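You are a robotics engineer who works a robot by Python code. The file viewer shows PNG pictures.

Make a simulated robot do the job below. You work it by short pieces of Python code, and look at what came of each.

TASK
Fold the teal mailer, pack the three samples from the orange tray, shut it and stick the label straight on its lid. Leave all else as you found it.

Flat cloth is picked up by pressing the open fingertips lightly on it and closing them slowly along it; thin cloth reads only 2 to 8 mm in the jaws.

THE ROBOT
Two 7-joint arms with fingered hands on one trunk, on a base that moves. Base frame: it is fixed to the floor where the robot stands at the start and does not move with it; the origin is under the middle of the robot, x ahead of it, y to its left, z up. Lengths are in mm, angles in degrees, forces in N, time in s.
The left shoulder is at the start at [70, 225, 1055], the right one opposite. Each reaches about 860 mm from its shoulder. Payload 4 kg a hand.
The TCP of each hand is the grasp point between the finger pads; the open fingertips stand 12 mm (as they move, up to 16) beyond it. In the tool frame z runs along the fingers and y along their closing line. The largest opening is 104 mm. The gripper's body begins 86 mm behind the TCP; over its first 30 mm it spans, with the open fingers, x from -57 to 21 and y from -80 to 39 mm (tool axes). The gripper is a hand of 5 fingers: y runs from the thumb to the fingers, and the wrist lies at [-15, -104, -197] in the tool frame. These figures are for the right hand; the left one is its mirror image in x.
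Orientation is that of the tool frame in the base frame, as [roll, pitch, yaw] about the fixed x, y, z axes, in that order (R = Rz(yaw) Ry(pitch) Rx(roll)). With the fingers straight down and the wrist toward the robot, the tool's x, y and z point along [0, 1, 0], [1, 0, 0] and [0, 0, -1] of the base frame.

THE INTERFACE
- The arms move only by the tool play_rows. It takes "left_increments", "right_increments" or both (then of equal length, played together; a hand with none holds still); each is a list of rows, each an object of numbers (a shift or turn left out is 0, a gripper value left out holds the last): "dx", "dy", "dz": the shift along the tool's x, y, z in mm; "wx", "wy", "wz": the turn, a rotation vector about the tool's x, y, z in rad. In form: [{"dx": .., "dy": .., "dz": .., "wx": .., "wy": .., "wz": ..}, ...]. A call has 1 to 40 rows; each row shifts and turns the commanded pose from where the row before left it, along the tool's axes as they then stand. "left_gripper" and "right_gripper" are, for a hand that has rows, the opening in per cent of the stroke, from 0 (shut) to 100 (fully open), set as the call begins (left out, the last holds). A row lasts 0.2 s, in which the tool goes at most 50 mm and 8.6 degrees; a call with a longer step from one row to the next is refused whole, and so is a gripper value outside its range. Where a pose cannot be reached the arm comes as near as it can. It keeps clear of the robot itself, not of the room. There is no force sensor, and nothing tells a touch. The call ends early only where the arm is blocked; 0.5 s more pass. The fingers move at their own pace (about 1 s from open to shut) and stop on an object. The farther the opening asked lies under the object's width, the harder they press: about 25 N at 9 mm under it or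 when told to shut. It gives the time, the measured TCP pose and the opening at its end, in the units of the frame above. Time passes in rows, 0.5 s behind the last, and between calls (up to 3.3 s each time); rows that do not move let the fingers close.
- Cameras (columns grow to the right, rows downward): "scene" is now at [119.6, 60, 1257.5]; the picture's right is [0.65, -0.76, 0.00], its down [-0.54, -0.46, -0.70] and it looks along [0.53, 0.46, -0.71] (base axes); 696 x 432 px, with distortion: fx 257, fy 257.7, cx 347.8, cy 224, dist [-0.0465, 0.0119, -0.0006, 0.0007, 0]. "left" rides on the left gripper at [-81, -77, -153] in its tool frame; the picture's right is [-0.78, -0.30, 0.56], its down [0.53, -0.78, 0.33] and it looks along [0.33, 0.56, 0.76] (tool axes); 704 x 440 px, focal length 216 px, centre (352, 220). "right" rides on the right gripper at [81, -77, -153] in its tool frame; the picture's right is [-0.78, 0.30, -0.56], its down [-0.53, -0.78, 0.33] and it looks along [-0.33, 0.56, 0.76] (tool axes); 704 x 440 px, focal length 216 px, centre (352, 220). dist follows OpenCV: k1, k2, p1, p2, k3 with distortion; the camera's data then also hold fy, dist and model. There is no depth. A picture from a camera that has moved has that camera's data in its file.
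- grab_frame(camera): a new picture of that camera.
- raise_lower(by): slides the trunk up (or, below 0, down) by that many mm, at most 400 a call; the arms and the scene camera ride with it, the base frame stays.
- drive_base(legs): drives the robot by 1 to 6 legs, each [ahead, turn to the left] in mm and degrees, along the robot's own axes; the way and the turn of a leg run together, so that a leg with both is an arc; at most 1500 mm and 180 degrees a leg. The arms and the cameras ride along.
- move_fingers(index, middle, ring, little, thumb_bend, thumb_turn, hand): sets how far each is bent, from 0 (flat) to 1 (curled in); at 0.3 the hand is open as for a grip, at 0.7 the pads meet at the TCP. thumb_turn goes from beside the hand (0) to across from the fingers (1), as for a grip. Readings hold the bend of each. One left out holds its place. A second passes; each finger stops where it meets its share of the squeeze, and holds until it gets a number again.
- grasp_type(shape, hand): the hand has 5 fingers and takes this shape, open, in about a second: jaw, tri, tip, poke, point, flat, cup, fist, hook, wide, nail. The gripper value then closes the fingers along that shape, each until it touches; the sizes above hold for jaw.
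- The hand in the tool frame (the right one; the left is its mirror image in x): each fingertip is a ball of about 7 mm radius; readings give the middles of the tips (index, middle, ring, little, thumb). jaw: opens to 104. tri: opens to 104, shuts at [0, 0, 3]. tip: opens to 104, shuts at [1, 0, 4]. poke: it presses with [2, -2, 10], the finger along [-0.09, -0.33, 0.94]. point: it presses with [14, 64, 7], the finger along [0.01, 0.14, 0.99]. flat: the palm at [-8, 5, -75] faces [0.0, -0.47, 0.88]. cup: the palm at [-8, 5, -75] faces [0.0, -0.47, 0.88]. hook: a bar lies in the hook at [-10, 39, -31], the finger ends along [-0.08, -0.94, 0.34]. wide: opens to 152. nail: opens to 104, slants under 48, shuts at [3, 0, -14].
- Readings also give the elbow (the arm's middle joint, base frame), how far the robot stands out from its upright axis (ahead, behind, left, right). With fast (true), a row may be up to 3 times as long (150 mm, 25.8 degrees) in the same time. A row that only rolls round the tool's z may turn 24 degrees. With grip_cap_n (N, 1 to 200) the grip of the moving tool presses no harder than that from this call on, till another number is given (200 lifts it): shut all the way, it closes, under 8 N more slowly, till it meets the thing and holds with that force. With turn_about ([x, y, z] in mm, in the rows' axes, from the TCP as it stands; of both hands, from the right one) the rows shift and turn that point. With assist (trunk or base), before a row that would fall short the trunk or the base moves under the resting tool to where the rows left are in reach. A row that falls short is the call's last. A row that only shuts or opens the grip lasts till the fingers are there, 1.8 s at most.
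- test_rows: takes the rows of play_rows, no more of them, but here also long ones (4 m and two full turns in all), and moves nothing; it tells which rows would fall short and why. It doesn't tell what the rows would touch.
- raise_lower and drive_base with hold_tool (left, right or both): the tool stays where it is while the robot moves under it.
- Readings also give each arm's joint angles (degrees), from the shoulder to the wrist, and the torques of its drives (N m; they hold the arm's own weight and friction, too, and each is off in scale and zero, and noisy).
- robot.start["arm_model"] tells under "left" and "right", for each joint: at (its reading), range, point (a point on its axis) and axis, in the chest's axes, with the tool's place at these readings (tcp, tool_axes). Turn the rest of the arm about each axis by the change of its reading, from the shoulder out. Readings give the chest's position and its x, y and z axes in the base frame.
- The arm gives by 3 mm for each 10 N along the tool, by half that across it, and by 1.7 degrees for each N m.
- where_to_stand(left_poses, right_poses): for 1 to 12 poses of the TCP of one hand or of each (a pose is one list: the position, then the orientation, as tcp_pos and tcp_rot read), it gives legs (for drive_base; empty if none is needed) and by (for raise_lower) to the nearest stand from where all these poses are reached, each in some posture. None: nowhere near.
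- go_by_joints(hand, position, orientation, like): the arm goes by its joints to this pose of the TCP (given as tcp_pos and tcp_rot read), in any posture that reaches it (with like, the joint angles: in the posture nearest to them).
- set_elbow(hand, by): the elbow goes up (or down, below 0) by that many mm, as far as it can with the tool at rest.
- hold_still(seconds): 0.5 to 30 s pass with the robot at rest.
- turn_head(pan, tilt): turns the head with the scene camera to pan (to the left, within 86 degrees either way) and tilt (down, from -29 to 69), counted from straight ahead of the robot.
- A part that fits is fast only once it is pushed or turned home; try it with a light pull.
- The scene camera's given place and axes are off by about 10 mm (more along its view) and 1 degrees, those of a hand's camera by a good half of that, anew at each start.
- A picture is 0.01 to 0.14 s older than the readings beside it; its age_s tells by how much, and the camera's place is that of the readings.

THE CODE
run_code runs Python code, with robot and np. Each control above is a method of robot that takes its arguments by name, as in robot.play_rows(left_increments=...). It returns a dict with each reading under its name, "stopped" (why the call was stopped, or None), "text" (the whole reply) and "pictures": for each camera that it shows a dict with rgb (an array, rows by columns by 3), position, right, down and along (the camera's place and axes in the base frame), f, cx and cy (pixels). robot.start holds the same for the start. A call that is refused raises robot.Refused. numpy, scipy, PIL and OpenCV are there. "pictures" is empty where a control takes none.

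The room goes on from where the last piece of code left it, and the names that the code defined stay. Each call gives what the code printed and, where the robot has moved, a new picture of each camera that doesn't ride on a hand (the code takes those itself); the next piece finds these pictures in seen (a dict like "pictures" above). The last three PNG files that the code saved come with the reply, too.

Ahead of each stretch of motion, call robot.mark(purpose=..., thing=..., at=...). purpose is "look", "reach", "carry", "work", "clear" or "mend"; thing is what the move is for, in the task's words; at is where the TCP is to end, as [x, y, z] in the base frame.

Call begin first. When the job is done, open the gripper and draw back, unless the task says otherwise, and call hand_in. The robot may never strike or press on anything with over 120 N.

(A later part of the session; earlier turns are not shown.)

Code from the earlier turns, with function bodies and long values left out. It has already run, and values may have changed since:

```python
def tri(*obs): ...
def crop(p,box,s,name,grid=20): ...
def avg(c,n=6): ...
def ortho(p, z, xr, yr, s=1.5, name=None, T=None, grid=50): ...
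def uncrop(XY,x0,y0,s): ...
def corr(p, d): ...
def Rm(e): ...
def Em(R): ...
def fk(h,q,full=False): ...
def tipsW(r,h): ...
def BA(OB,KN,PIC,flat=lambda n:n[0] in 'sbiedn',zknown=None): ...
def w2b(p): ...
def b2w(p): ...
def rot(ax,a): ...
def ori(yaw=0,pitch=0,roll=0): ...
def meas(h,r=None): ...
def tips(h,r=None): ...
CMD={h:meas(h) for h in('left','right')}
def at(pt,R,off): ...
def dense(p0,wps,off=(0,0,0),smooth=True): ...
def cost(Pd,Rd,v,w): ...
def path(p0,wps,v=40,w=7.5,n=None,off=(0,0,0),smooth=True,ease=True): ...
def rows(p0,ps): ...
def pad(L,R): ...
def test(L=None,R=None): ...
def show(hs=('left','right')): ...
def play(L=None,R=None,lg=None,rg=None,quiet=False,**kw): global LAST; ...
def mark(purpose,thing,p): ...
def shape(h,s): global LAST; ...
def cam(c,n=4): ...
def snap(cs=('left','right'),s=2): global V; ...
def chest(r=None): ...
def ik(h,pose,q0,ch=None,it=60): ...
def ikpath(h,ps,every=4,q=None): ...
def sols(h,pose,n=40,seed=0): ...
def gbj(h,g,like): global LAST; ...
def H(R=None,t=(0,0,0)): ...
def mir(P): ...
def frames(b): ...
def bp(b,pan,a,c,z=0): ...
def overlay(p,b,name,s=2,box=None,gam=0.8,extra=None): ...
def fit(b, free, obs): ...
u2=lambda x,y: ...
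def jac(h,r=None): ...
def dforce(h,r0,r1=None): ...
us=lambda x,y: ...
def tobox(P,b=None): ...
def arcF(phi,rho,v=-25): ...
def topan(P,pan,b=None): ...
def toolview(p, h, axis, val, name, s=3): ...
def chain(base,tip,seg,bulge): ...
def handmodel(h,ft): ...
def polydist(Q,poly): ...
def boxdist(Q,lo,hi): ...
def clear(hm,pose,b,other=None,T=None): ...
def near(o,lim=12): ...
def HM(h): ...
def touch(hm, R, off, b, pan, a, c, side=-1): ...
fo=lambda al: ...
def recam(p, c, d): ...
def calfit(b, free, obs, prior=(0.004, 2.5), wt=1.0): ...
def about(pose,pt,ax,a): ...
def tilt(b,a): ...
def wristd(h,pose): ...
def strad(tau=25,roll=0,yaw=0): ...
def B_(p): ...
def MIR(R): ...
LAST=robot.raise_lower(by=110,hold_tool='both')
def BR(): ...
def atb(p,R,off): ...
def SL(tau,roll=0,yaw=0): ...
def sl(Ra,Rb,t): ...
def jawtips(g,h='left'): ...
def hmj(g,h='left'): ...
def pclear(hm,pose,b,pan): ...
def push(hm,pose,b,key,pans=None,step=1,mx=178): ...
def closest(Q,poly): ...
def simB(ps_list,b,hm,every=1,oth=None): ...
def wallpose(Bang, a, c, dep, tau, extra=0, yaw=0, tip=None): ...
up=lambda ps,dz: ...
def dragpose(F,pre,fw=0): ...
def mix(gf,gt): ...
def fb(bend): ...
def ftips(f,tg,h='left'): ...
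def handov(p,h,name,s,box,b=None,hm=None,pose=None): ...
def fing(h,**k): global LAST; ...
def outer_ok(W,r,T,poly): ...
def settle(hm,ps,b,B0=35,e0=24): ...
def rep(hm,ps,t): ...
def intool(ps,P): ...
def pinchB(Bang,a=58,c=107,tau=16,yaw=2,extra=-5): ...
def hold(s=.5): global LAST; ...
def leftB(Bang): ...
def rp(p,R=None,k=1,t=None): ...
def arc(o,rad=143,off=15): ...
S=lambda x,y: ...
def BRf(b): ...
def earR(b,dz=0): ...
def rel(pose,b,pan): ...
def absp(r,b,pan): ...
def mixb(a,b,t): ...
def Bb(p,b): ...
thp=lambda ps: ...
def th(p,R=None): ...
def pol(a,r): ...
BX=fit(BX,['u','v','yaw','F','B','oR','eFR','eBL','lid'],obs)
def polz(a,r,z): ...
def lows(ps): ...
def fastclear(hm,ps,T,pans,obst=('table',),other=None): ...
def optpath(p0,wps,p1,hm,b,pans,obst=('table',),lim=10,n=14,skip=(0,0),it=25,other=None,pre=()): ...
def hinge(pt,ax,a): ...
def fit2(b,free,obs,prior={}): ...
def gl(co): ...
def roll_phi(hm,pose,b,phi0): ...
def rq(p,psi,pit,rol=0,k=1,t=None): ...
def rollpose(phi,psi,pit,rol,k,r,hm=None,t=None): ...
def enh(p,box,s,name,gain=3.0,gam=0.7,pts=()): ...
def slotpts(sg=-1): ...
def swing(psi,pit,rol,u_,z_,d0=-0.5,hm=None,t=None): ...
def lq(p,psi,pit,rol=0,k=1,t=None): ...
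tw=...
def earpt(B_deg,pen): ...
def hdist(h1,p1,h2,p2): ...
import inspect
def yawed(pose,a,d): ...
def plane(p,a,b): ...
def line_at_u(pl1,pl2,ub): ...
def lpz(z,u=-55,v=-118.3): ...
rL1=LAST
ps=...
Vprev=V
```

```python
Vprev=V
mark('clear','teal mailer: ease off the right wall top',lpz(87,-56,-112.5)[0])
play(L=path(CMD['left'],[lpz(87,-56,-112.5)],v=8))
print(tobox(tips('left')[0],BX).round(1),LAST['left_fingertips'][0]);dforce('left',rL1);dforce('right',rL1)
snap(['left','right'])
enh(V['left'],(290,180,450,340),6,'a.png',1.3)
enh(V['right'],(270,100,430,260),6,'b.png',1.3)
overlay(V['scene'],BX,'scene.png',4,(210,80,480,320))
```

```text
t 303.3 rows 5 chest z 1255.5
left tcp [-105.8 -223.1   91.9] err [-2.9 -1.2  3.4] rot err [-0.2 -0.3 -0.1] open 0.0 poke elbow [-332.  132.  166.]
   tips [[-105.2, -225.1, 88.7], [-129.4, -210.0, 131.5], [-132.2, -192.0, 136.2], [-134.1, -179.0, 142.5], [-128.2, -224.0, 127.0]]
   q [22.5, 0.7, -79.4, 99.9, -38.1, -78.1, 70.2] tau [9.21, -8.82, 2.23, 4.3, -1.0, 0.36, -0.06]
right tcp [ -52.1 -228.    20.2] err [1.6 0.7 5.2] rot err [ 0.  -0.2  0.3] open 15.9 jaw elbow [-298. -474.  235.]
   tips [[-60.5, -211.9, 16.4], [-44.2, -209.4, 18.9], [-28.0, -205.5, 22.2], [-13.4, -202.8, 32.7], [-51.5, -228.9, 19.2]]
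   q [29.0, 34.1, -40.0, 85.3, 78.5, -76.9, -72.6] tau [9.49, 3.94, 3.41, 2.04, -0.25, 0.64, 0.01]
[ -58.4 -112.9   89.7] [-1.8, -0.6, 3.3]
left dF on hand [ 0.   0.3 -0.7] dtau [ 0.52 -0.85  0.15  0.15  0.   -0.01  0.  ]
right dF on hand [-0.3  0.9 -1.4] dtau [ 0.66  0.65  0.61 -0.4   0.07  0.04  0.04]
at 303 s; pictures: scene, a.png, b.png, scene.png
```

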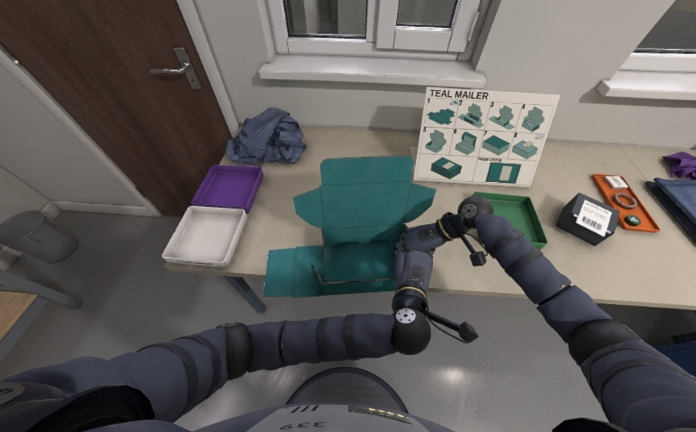

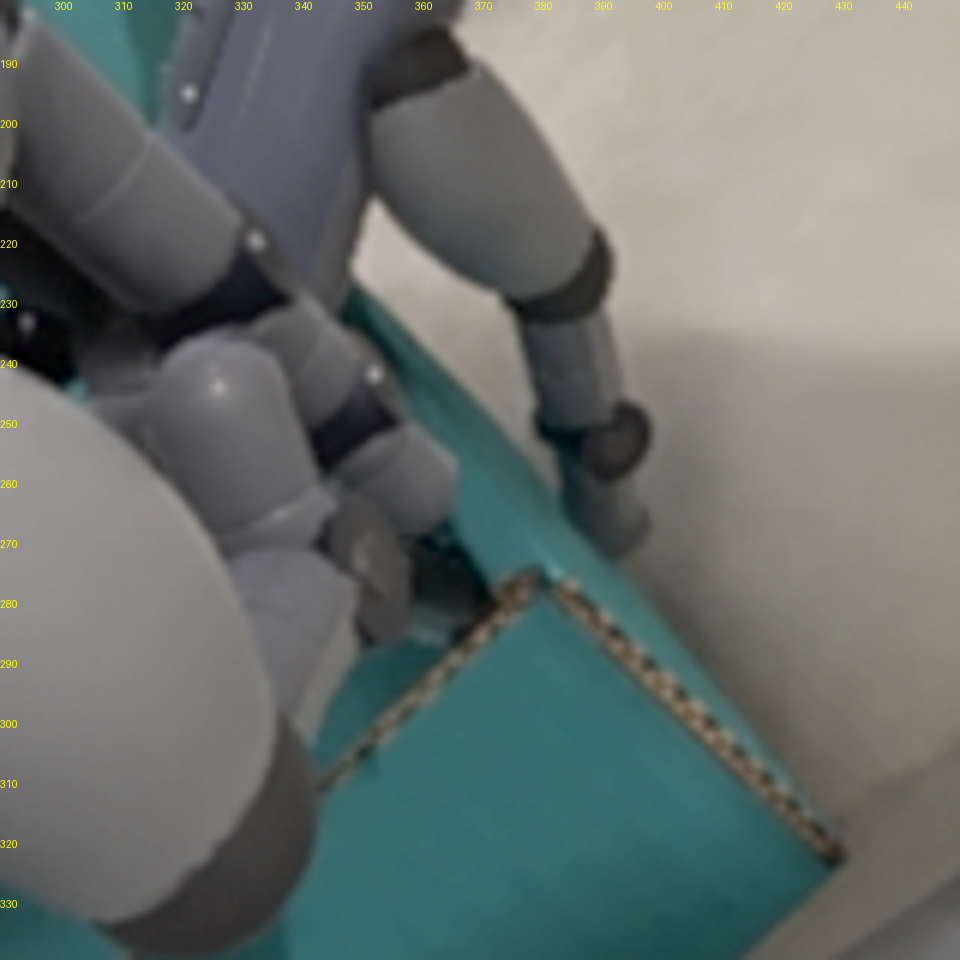

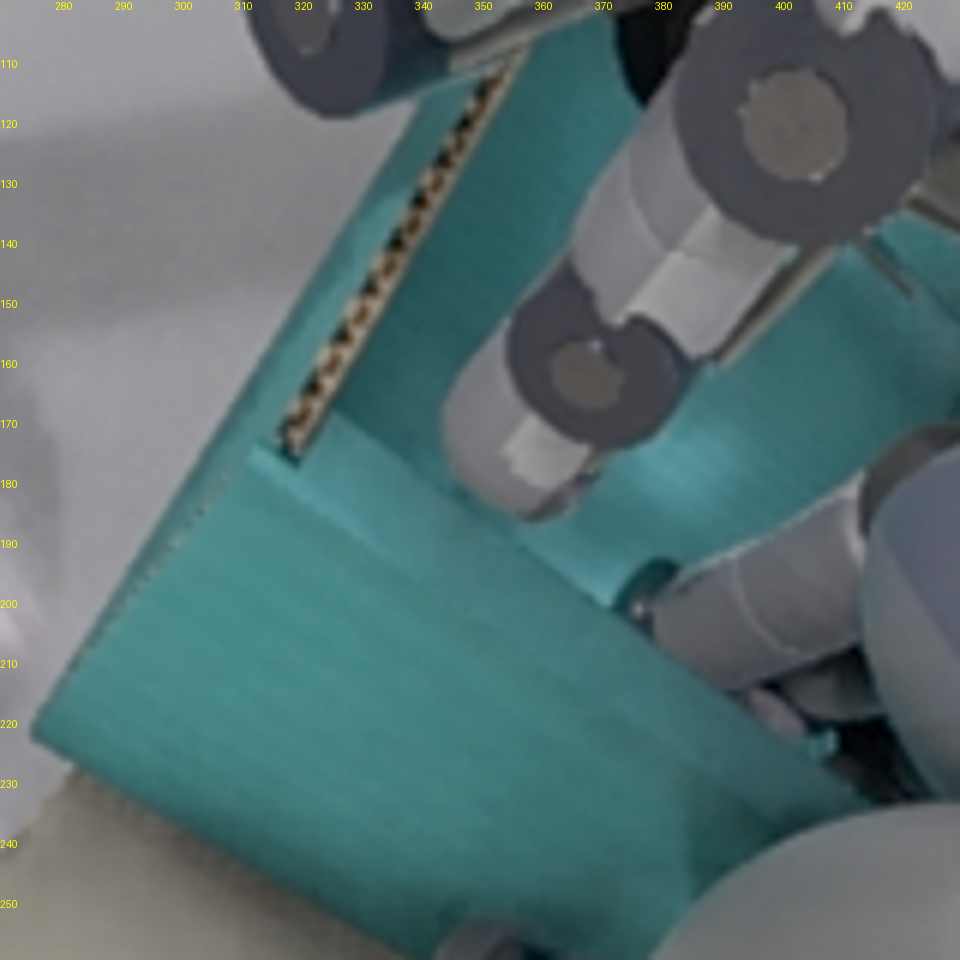

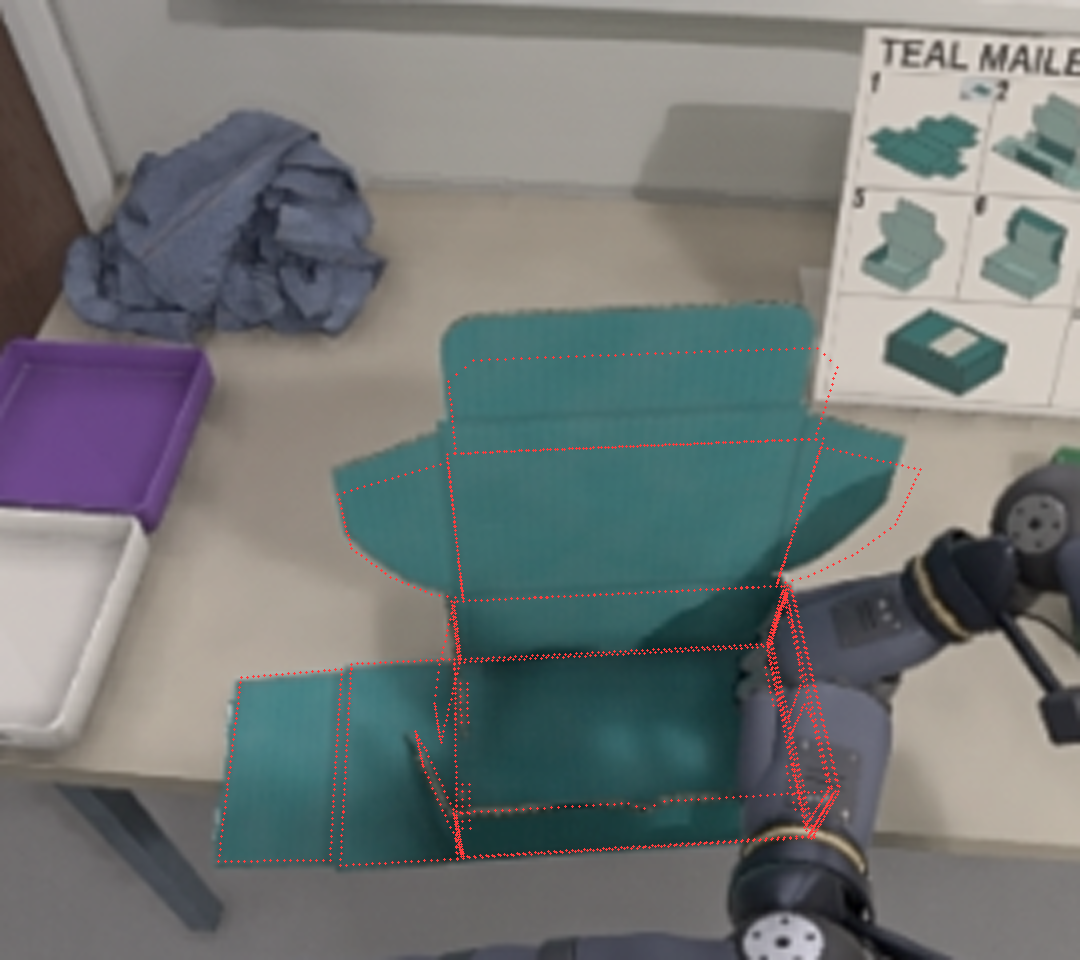

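```python
Vprev=V
mark('clear','teal mailer: loosen the grip on the right wall',meas('right')[0])
g=(CMD['right'][0]+np.array([1.5,0.5,5]),CMD['right'][1])
play(R=path(CMD['right'],[g],n=2)+[g],rg=22)
print(tobox(tips('right'),BX).round(1) if False else [tobox(t_,BX).round(1) for t_ in tips('right')])
snap(['left','right'])
enh(V['left'],(290,180,450,340),6,'a.png',1.3)
enh(V['right'],(270,100,430,260),6,'b.png',1.3)
overlay(V['scene'],BX,'scene.png',4,(210,80,480,320))
```

```text
t 304.1 rows 3 chest z 1256.1
left tcp [-104.2 -222.5   90.5] err [-1.2 -0.5  2. ] rot err [-0.3 -0.3 -0.2] open 0.0 poke elbow [-332.  132.  166.]
   tips [[-101.9, -224.7, 88.2], [-127.7, -209.2, 130.0], [-130.5, -191.2, 134.8], [-132.3, -178.2, 141.1], [-126.6, -223.3, 125.6]]
   q [22.5, 0.7, -79.4, 99.9, -38.1, -78.2, 70.2] tau [8.62, -8.43, 2.3, 4.03, -1.06, 0.52, 0.01]
right tcp [ -51.6 -227.2   20.9] err [0.7 1.1 0.9] rot err [ 0.  -0.1  0.2] open 21.0 jaw elbow [-296. -475.  230.]
   tips [[-60.4, -206.8, 18.1], [-43.1, -204.8, 19.7], [-27.4, -202.4, 22.9], [-12.9, -200.4, 33.6], [-50.9, -232.3, 18.8]]
   q [29.2, 34.0, -40.0, 85.4, 78.4, -77.0, -72.0] tau [11.34, 4.16, 5.13, 4.02, 0.41, 0.41, 0.12]
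[array([ -11.5, -101.1,   19.1]), array([   5.9, -101.6,   20.7]), array([  21.8, -101.4,   23.9]), array([  36.5, -101.4,   34.6]), array([  -5.7, -127.7,   19.8])]
at 304 s; pictures: scene, a.png, b.png, scene.png
```

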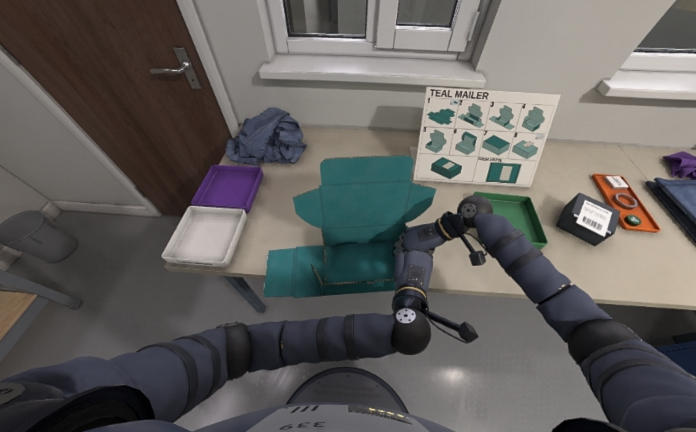

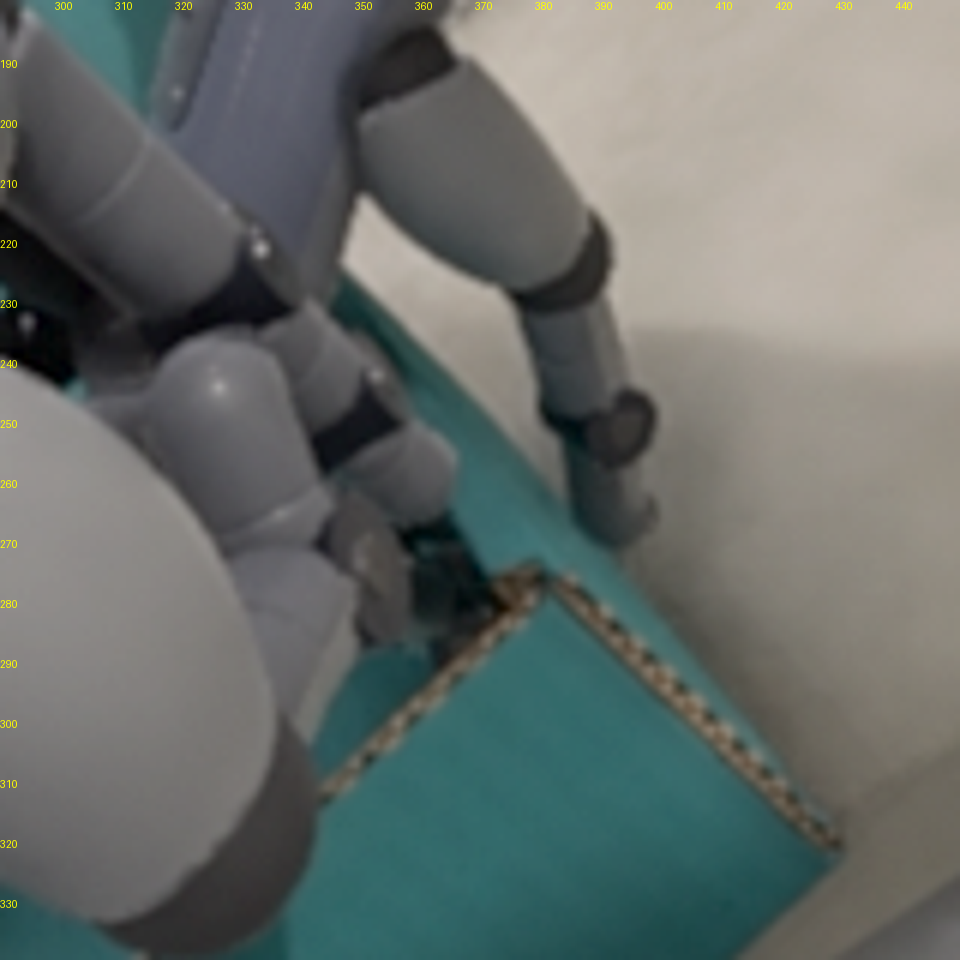

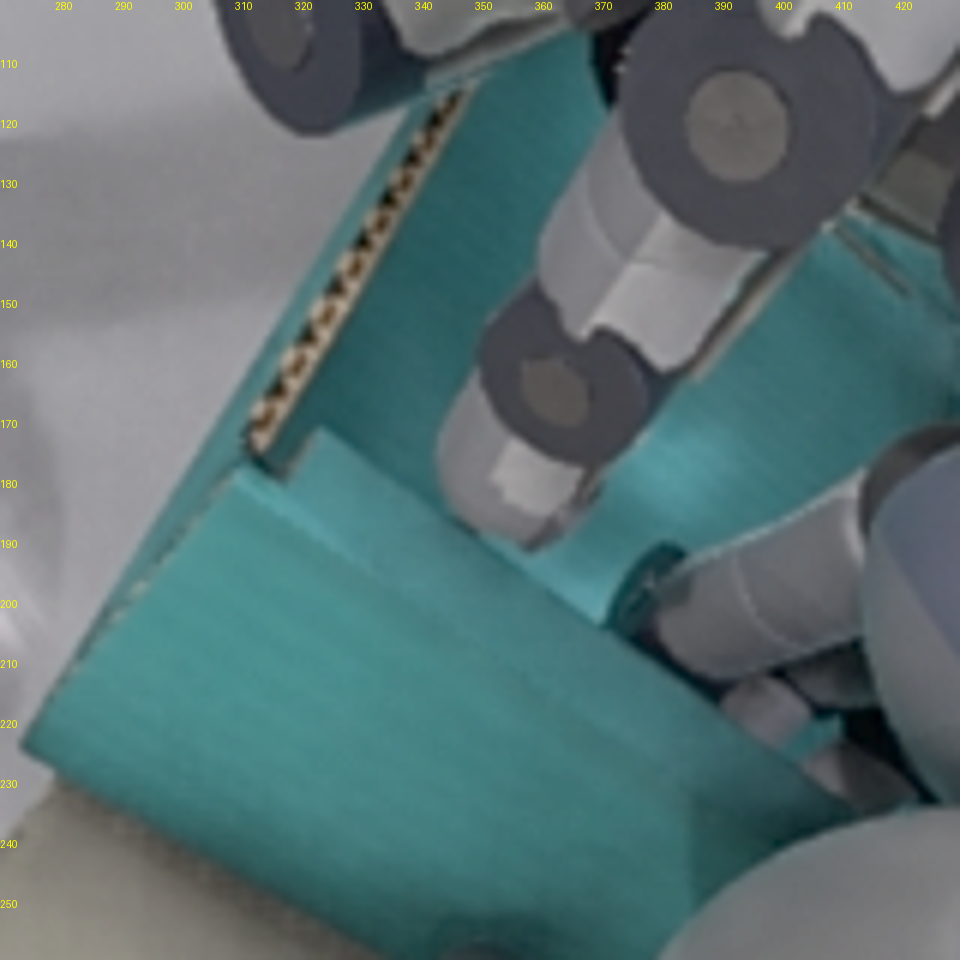

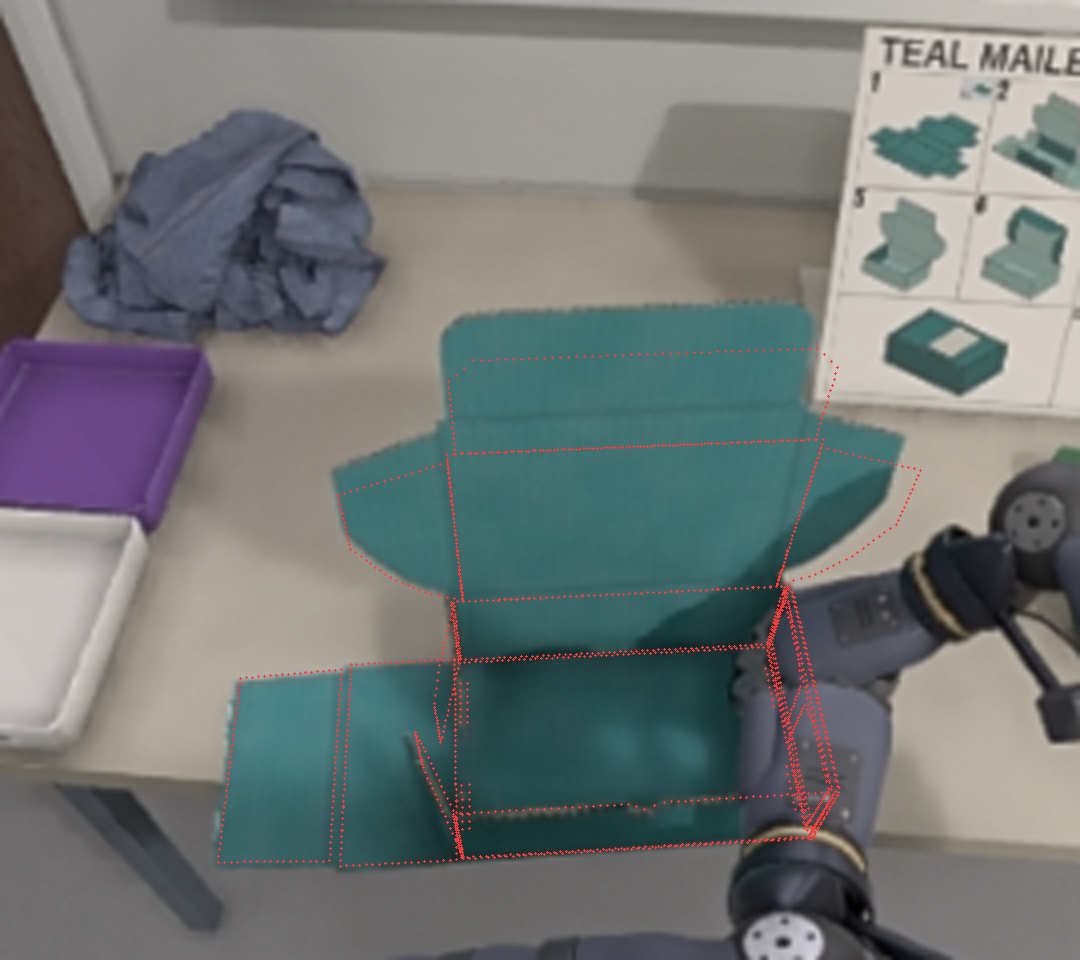

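```python
play(R=[CMD['right']]*2,rg=42)
print([tobox(t_,BX).round(1) for t_ in tips('right')])
snap(['left','right'])
enh(V['left'],(290,180,450,340),6,'a.png',1.3)
enh(V['right'],(260,100,500,300),5,'b.png',1.3)
overlay(V['scene'],BX,'scene.png',4,(210,80,480,320))
```

```text
t 306.0 rows 2 chest z 1256.2
left tcp [-104.2 -222.5   90.1] err [-1.2 -0.5  1.6] rot err [-0.3 -0.3 -0.2] open 0.0 poke elbow [-332.  132.  166.]
   tips [[-101.9, -224.7, 87.8], [-127.7, -209.2, 129.6], [-130.5, -191.2, 134.4], [-132.3, -178.2, 140.7], [-126.6, -223.3, 125.2]]
   q [22.5, 0.7, -79.4, 99.8, -38.1, -78.1, 70.3] tau [8.68, -8.26, 2.12, 3.91, -1.08, 0.51, 0.0]
right tcp [ -51.4 -227.    20.5] err [0.9 1.2 0.5] rot err [ 0.  -0.1  0.2] open 42.3 jaw elbow [-294. -475.  229.]
   tips [[-62.5, -200.3, 16.2], [-45.1, -196.9, 16.0], [-29.2, -193.2, 20.6], [-14.1, -190.3, 32.9], [-47.7, -255.9, 17.2]]
   q [29.1, 34.0, -40.0, 85.4, 78.4, -76.9, -72.1] tau [11.49, 4.63, 4.78, 4.16, 0.49, 0.18, 0.04]
[array([-12.6, -94.4,  17.2]), array([  5.1, -93.4,  17. ]), array([ 21.4, -92.1,  21.6]), array([ 36.7, -91.3,  33.9]), array([  -5.8, -151.5,   18.2])]
at 306 s; pictures: scene, a.png, b.png, scene.png
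```

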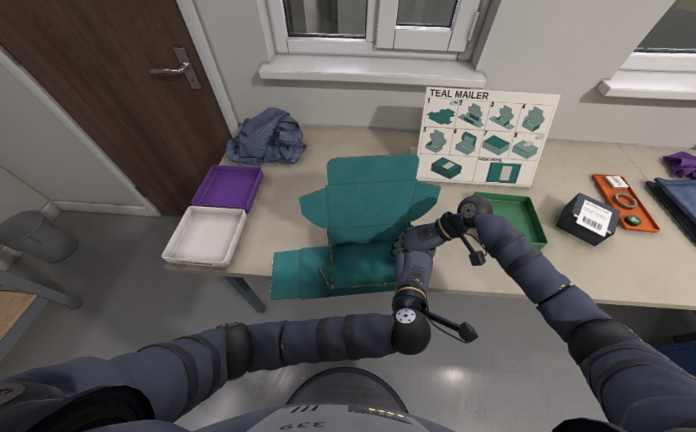

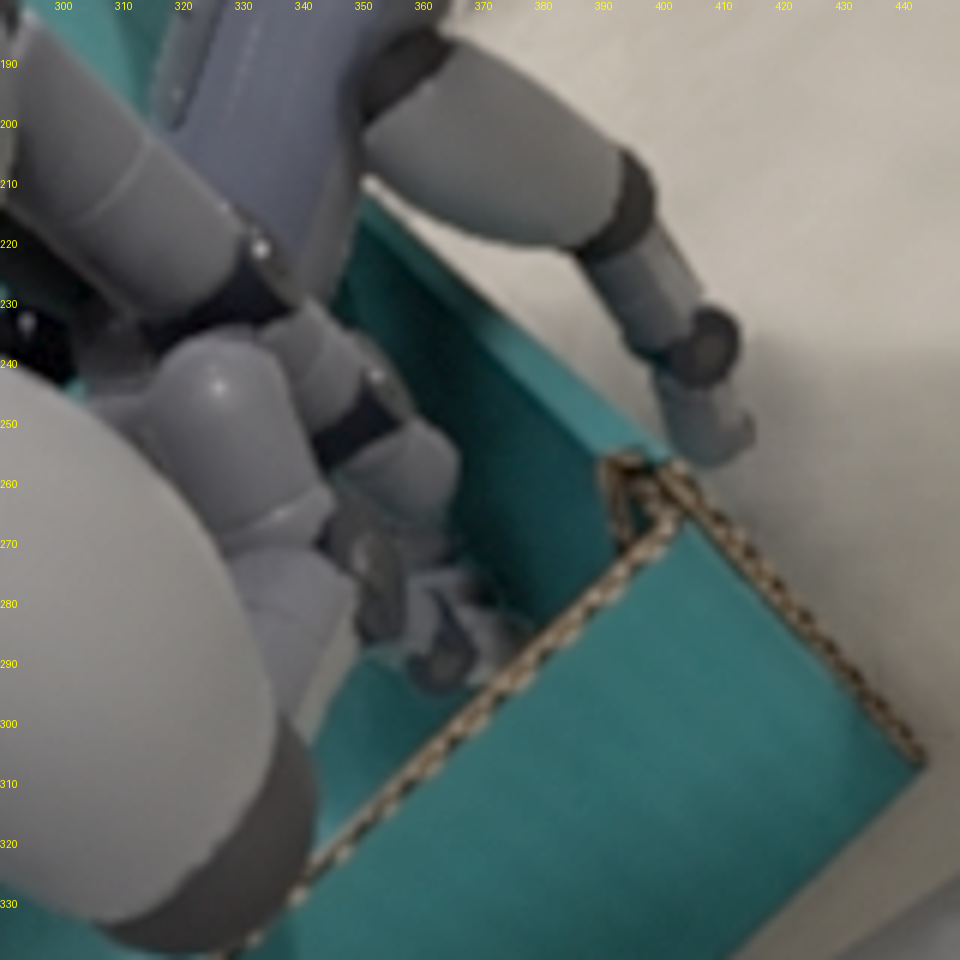

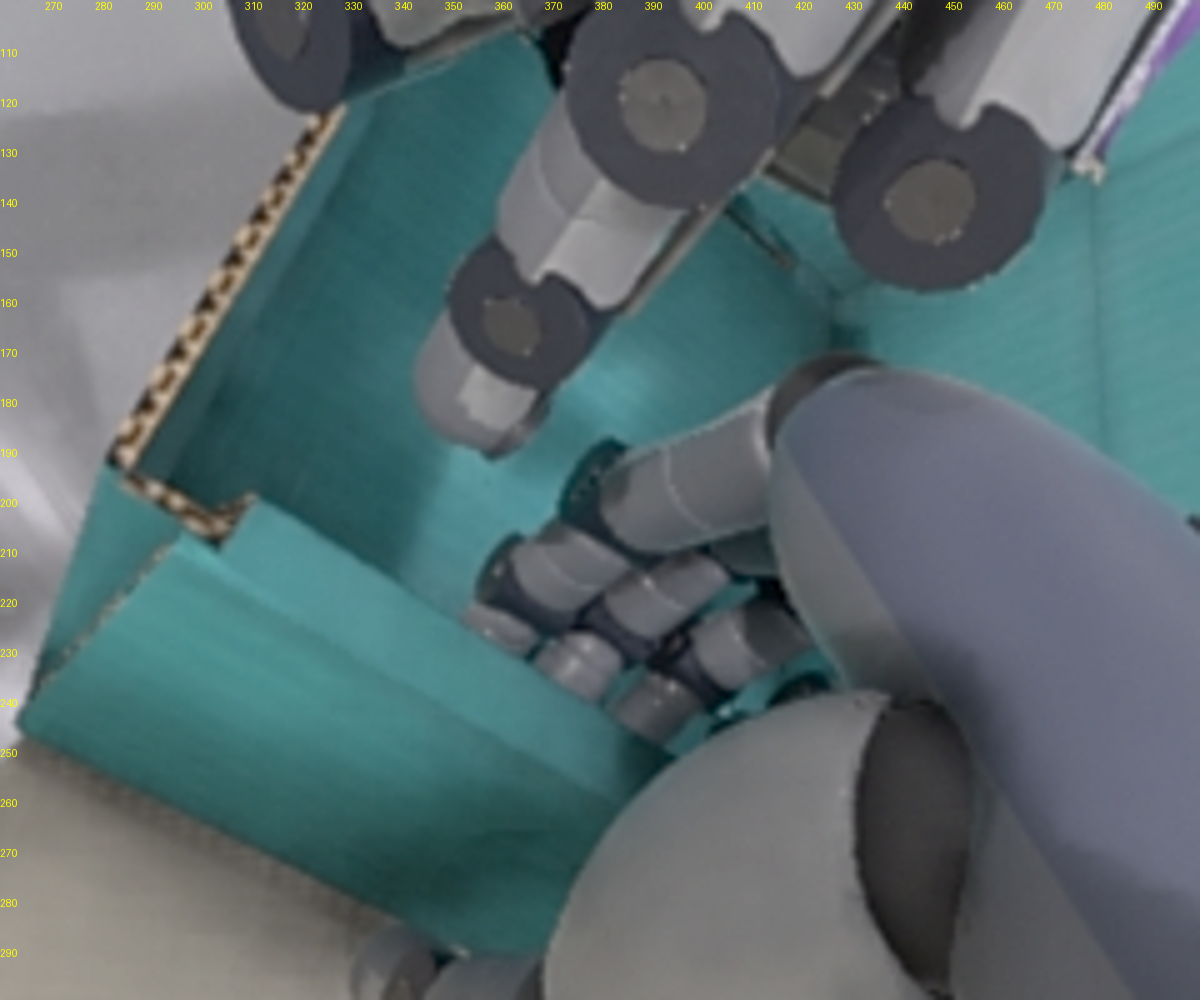

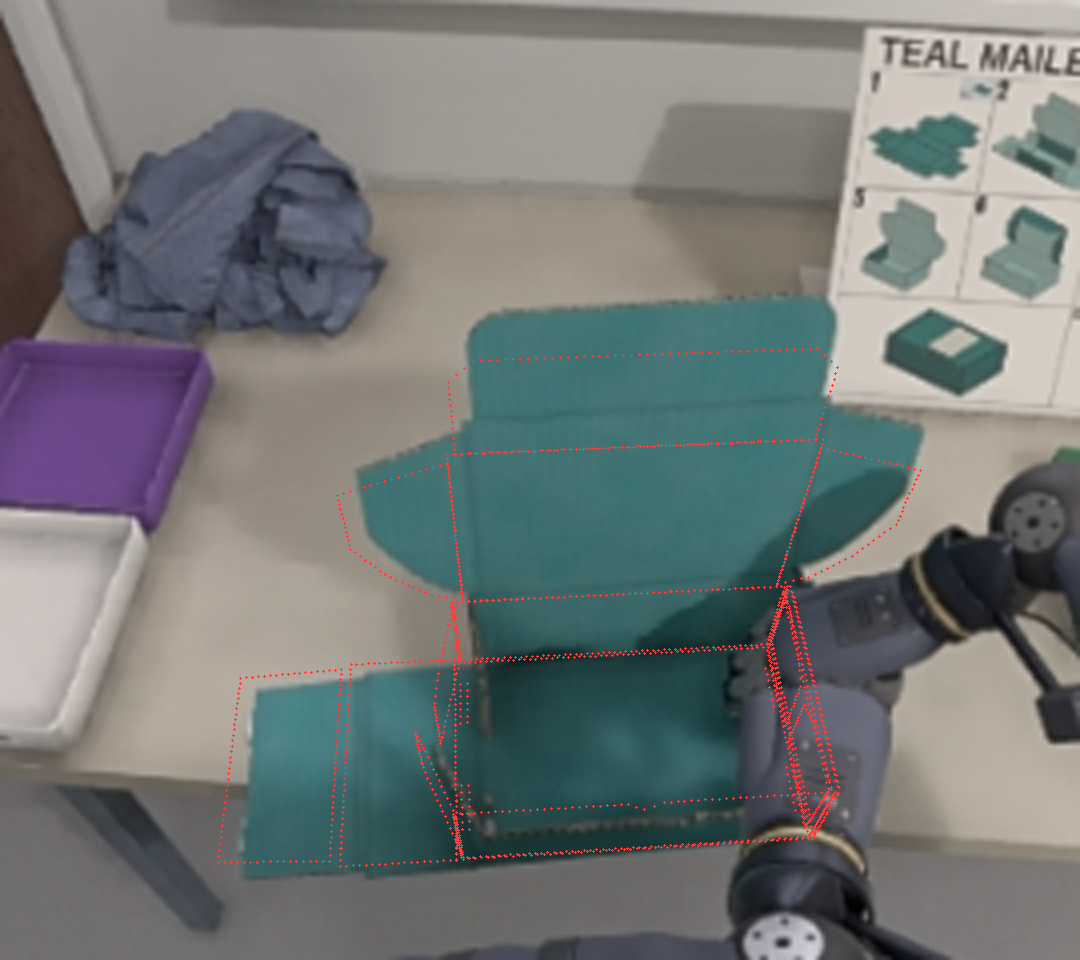

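```python
enh(V['left'],(370,235,460,320),11,'a.png',1.3)
enh(V['right'],(255,175,345,255),11,'b.png',1.3)
crop(V['scene'],(260,140,450,310),6,'c.png')
```

```text
at 306 s; pictures: a.png, b.png, c.png
```

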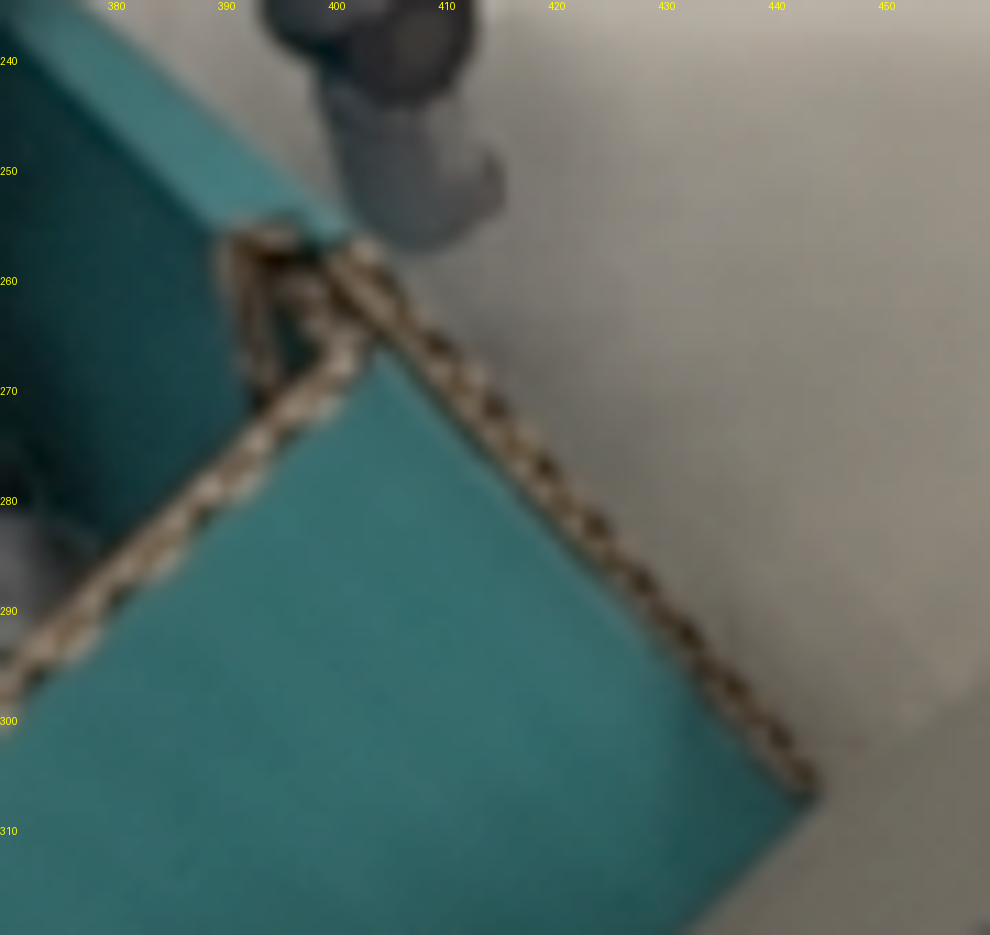

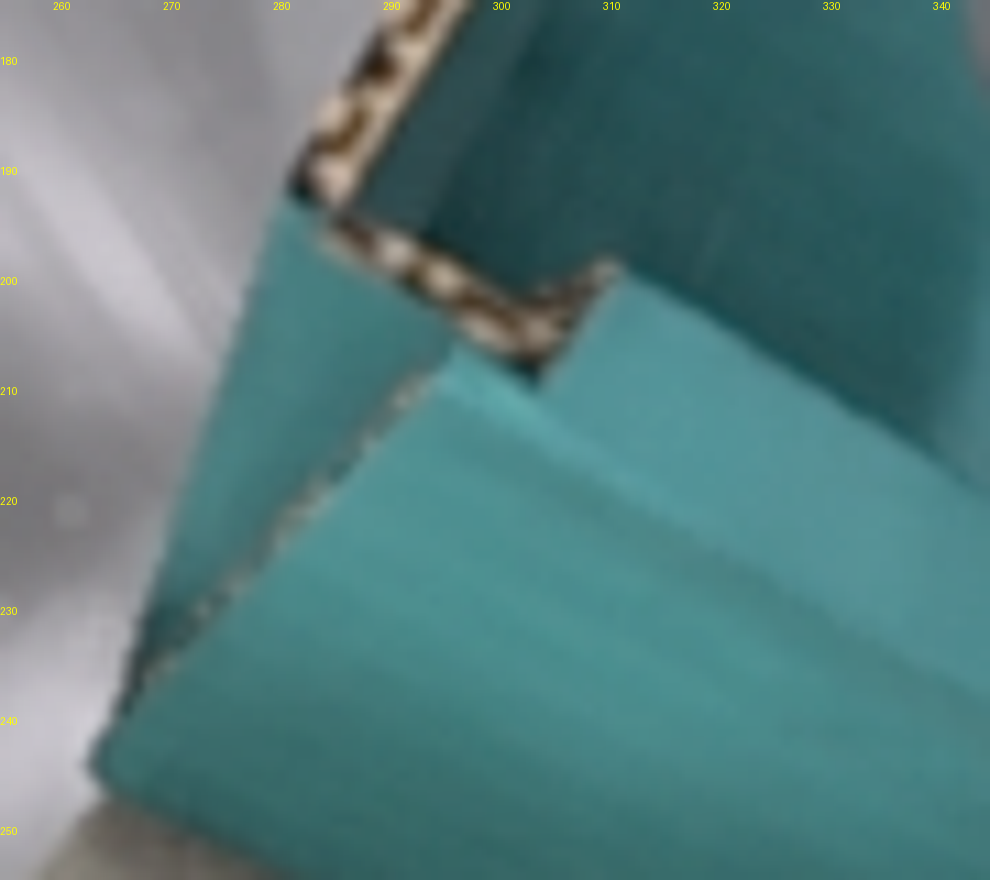

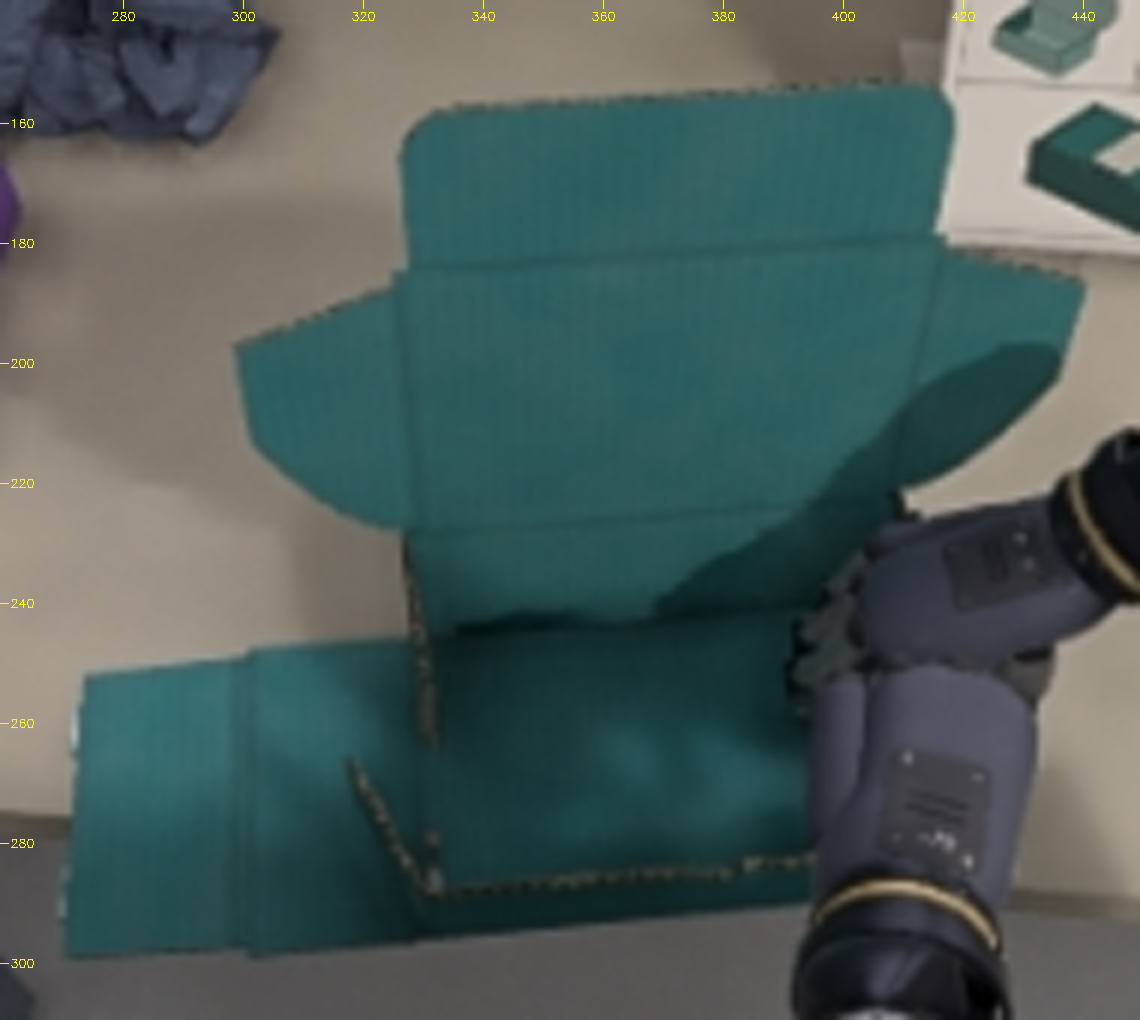

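```python
sc=V['scene'];L_=V['left'];R_=V['right']
o=0.75
obs=[(sc,'iL',70,278,0,(273.5+o,252)),(sc,'iL',-70,278,0,(270+o,299)),(sc,'oL',77,197,0,(301+o,248)),(sc,'oL',-77,197,0,(301+o,299)),
(sc,'lid',302,109,0,(325+o,184.5)),(sc,'lid',302,-109,0,(417+o,178.5)),(sc,'dL',271,176,0,(298.5+o,197)),(sc,'dR',271,-176,0,(440+o,186.5)),(sc,'B',153,117,0,(327+o,228)),(sc,'F',-152,117,-1.5,(330+o,288)),(sc,'eFL',-134,188,-1.5,(317.5+o,266))]
b1=fit2(BX,['u','v','yaw','F','B','lid','eFL'],obs)
obs2=[(R_,'F',-152,-117,-1.5,(283,191)),(R_,'oR',-77,-197,-3,(295,206.5)),(R_,'oR',-77,-120,-3,(263,244)),(R_,'sR',-73,-204,-3,(311,199)),(R_,'sR',-73,-197,-3,(303.5,209.5))]
b2=fit2(b1,['u','v','F','oR','sR'],obs2)
obs3=[(L_,'F',-152,-117,-1.5,(402-2,264.5+5)),(L_,'oR',-77,-197,-1.5,(401-2,257+5)),(L_,'oR',-77,-120,-1.5,(442-2,307+4)),(L_,'sR',-73,-204,-1.5,(391.5-2,257+5)),(L_,'iR',-72,-230,-1.5,(393-2,271+5))]
b3=fit2(b1,['u','v','F','oR','sR','iR'],obs3)
print([tobox(t_,b1).round(1) for t_ in tips('right')])
```

```text
{'u': -62.0, 'v': -121.6, 'yaw': 10.2, 'F': 84.6, 'B': 78.9, 'lid': 2.6, 'eFL': 65.7} res [0.3 0.2 0.1 0.2 0.8 0.9 0.6 0.7 0.6 0.4 0.1]
{'u': -62.2, 'v': -122.0, 'F': 83.0, 'oR': 89.4, 'sR': 35.5} res [0.3 0.6 1.4 0.2 0.3]
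{'u': -58.4, 'v': -118.9, 'F': 84.1, 'oR': 89.0, 'sR': 30.7, 'iR': 125.6} res [1.2 2.1 1.5 5.4 6.5]
[array([-14.4, -77.4,  17.2]), array([  3.3, -77.1,  17. ]), array([ 19.6, -76.3,  21.6]), array([ 34.9, -76.1,  33.9]), array([  -9.7, -134.7,   18.2])]
at 306 s; pictures: none, as the robot has not moved
```

```python
BX=dict(b1);BX.update(oR=89.4,sR=35,iR=122,F=84)
BX=fit2(BX,['eBL'],[(sc,'eBL',134,188,-1.5,(331.5+o,264)),(sc,'eBL',147,166,-1.5,(330+o,249))])
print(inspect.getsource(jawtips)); print(tw)
print([tobox(bp(BX,'eBL',a,c,-1.5),BX).round(1) for a,c in[(150,117),(147.5,157),(147,166),(134,188)]])
bb=dict(BX,B=91);print([tobox(bp(bb,'eBL',a,c,-1.5),BX).round(1) for a,c in[(150,117),(147.5,157),(147,166),(134,188)]])
overlay(V['scene'],BX,'scene.png',4,(210,80,480,320))
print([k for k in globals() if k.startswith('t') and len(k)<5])
```

```text
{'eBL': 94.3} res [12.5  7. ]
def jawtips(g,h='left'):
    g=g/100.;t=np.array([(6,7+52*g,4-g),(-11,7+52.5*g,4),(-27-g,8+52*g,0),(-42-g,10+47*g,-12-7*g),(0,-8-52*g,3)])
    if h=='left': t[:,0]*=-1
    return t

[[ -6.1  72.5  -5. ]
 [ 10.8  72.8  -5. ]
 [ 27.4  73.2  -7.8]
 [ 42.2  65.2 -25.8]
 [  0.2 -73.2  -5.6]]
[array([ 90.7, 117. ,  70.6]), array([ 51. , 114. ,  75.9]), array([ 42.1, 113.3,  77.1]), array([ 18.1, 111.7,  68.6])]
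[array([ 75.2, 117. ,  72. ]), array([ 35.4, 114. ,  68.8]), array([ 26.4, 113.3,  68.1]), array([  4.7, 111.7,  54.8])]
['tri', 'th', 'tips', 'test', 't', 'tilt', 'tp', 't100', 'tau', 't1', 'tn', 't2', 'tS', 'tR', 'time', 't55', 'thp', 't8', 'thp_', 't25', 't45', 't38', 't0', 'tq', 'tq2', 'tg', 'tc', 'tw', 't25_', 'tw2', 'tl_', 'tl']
at 306 s; pictures: scene.png
```

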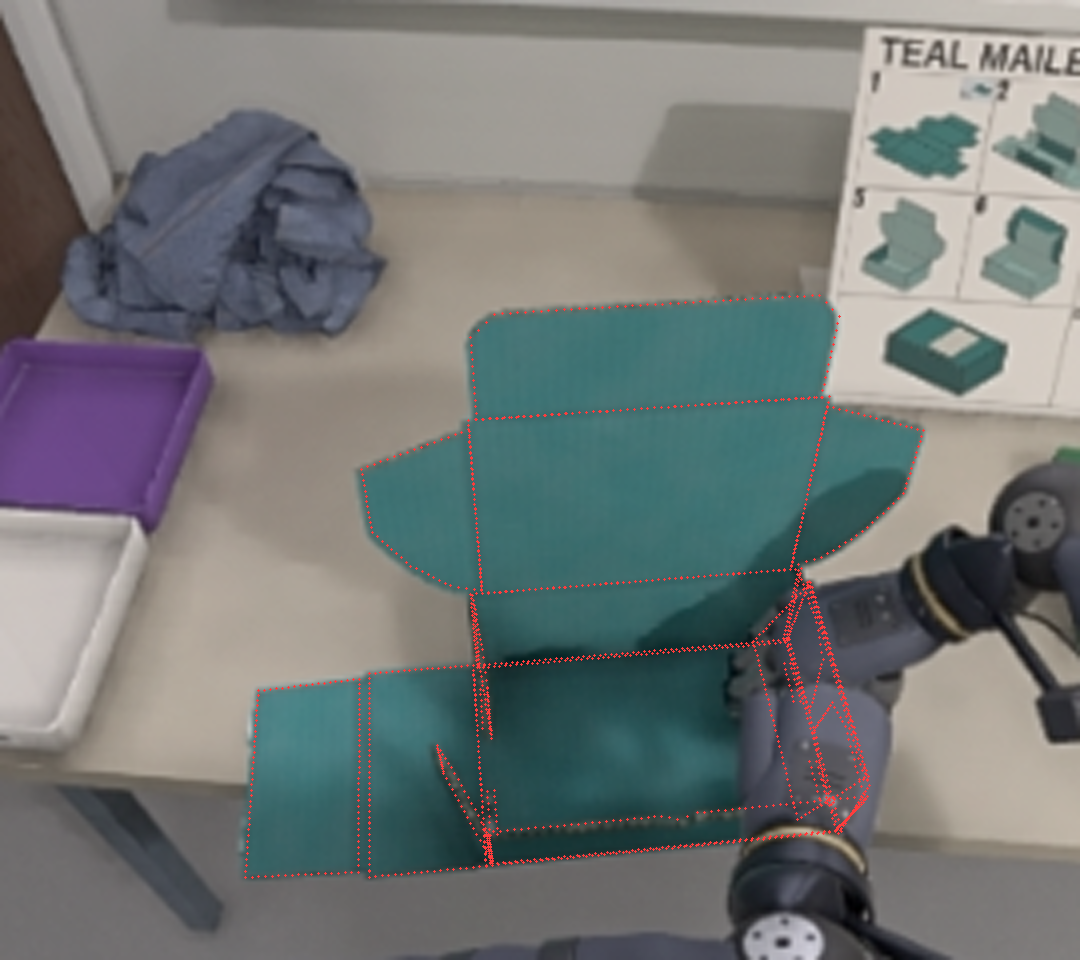

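```python
BX['eBL']=93
def widetips(op,h='left'):
    y=op/2+7; z=np.interp(op,[0,104,132,152],[4,3.5,-5,-13])
    t=np.array([(6,y,z),(-11,y,z),(-27.4,y,z-3),(-42.2,y-6,z-21),(0,-y,z-.5)])
    if h=='left': t[:,0]*=-1
    return t
PS,PT=15,8
gL=lq((45,114,82),PS,PT,k=1,t=widetips(137))
gH=up(gL,24)
print([tobox(gL[0]+gL[1]@t_,BX).round(1) for t_ in widetips(137)])
gC=(gL[0]+BR()@np.array([-3,0,0]),gL[1])
print([tobox(gC[0]+gC[1]@t_,BX).round(1) for t_ in widetips(109)])
hR=(HM('right'),meas('right'))
print({k:v for k,v in clear(handmodel('left',widetips(137)),gL,BX,hR).items() if v[0]<25})
print({k:v for k,v in clear(handmodel('left',widetips(152)),gH,BX,hR).items() if v[0]<25})
print({k:v for k,v in clear(handmodel('left',widetips(109)),gC,dict(BX,B=92,F=90),hR).items() if v[0]<25})
m1=(B_((-62,-70,116)),sl(CMD['left'][1],gH[1],.15))
ps=path(CMD['left'],[m1,gH],v=42)
for p in ps: print(tobox(p[0],BX).round(),{k:v for k,v in clear(HM('left'),p,BX,hR).items() if v[0]<22})
test(L=ps+[gL,gC])
```

```text
[array([49.4, 97.6, 82. ]), array([ 45., 114.,  82.]), array([ 40.4, 129.7,  85. ]), array([ 28.4, 141.8, 102. ]), array([-96.7,  64.7,  61.5])]
[array([34.2, 94.3, 71.2]), array([ 29.8, 110.7,  71.2]), array([ 25.2, 126.5,  74.1]), array([ 13.2, 138.6,  91.1]), array([-85.1,  68.6,  54.5])]
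{'F': (3.2, 'thumb3'), 'eBL': (-3.2, 'middleT')}
{'F': (17.3, 'thumbT')}
{'F': (-2.4, 'thumb2'), 'eBL': (-3.3, 'middleT')}
[-62. -79. 110.] {}
[-59. -55. 116.] {}
[-54. -29. 115.] {}
[-48.   1. 112.] {}
[-39.  34. 105.] {}
[-28.  70.  94.] {}
[-23.  84.  89.] {}
9 rows: every row is in reach
left fingertips at the last pose, as now bent (base frame): [[494.0, 302.0, 848.0], [478.0, 302.0, 897.0], [464.0, 312.0, 904.0], [454.0, 319.0, 911.0], [489.0, 292.0, 891.0]]
at 306 s; pictures: scene
```

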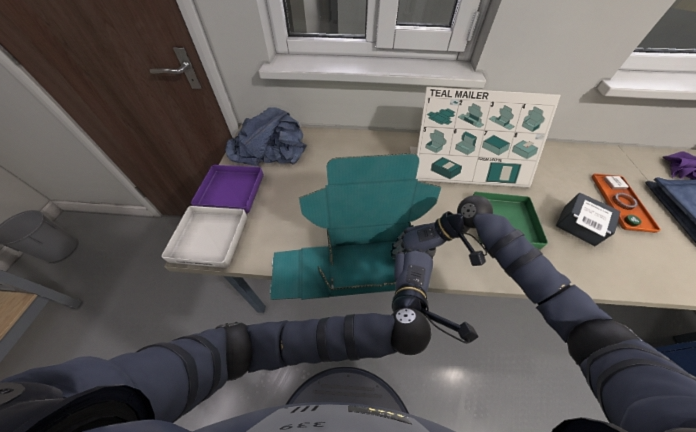

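```python
gH=up(gL,38)
mark('mend','teal mailer: hold front and back wall upright again',gL[0])
play(L=path(CMD['left'],[m1,gH],v=42),quiet=True)
shape('left','wide')
show(['left'])
print([tobox(t_,BX).round(1) for t_ in tips('left')])
snap(['left','right'])
tl=tips('left')
pts=[(tl[1],'red'),(tl[0],'red')]+[(bp(BX,'eBL',a,c,-1.5),'yellow') for a,c in[(150,117),(147.5,157),(147,166),(134,188),(80,188)]]
enh(V['left'],(220,120,420,300),5,'a.png',1.6,pts=pts)
overlay(V['left'],BX,'left.png',2)
```

```text
left wide [[-5.8, 81.3, -13.5], [10.6, 81.0, -11.5], [28.0, 80.0, -13.1], [46.0, 70.9, -31.1], [0.7, -78.7, -9.6]] [0.15, 0.17, 0.16, 0.1, 0.0, 1.0] 144.7
left tcp [-100.5  -43.7  103.7] err [-0.5 -0.9  2.1] rot err [-0.2  0.2 -0.2] open 144.7 wide elbow [-357.  164.  154.]
   tips [[-26.7, -15.6, 128.0], [-33.6, -0.8, 125.9], [-42.1, 14.5, 127.4], [-60.1, 26.0, 143.9], [-172.6, -76.6, 102.7]]
   q [16.0, 5.6, -56.8, 115.1, -29.2, -108.3, 68.3] tau [9.61, -4.85, 1.7, 3.91, -1.0, 0.5, -0.06]
[array([ 53.5,  98. , 129. ]), array([ 49.3, 113.9, 126.9]), array([ 43.7, 130.4, 128.4]), array([ 28. , 144.9, 144.9]), array([-100.9,   63.9,  103.7])]
at 309 s; pictures: scene, right.png, a.png, left.png
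```

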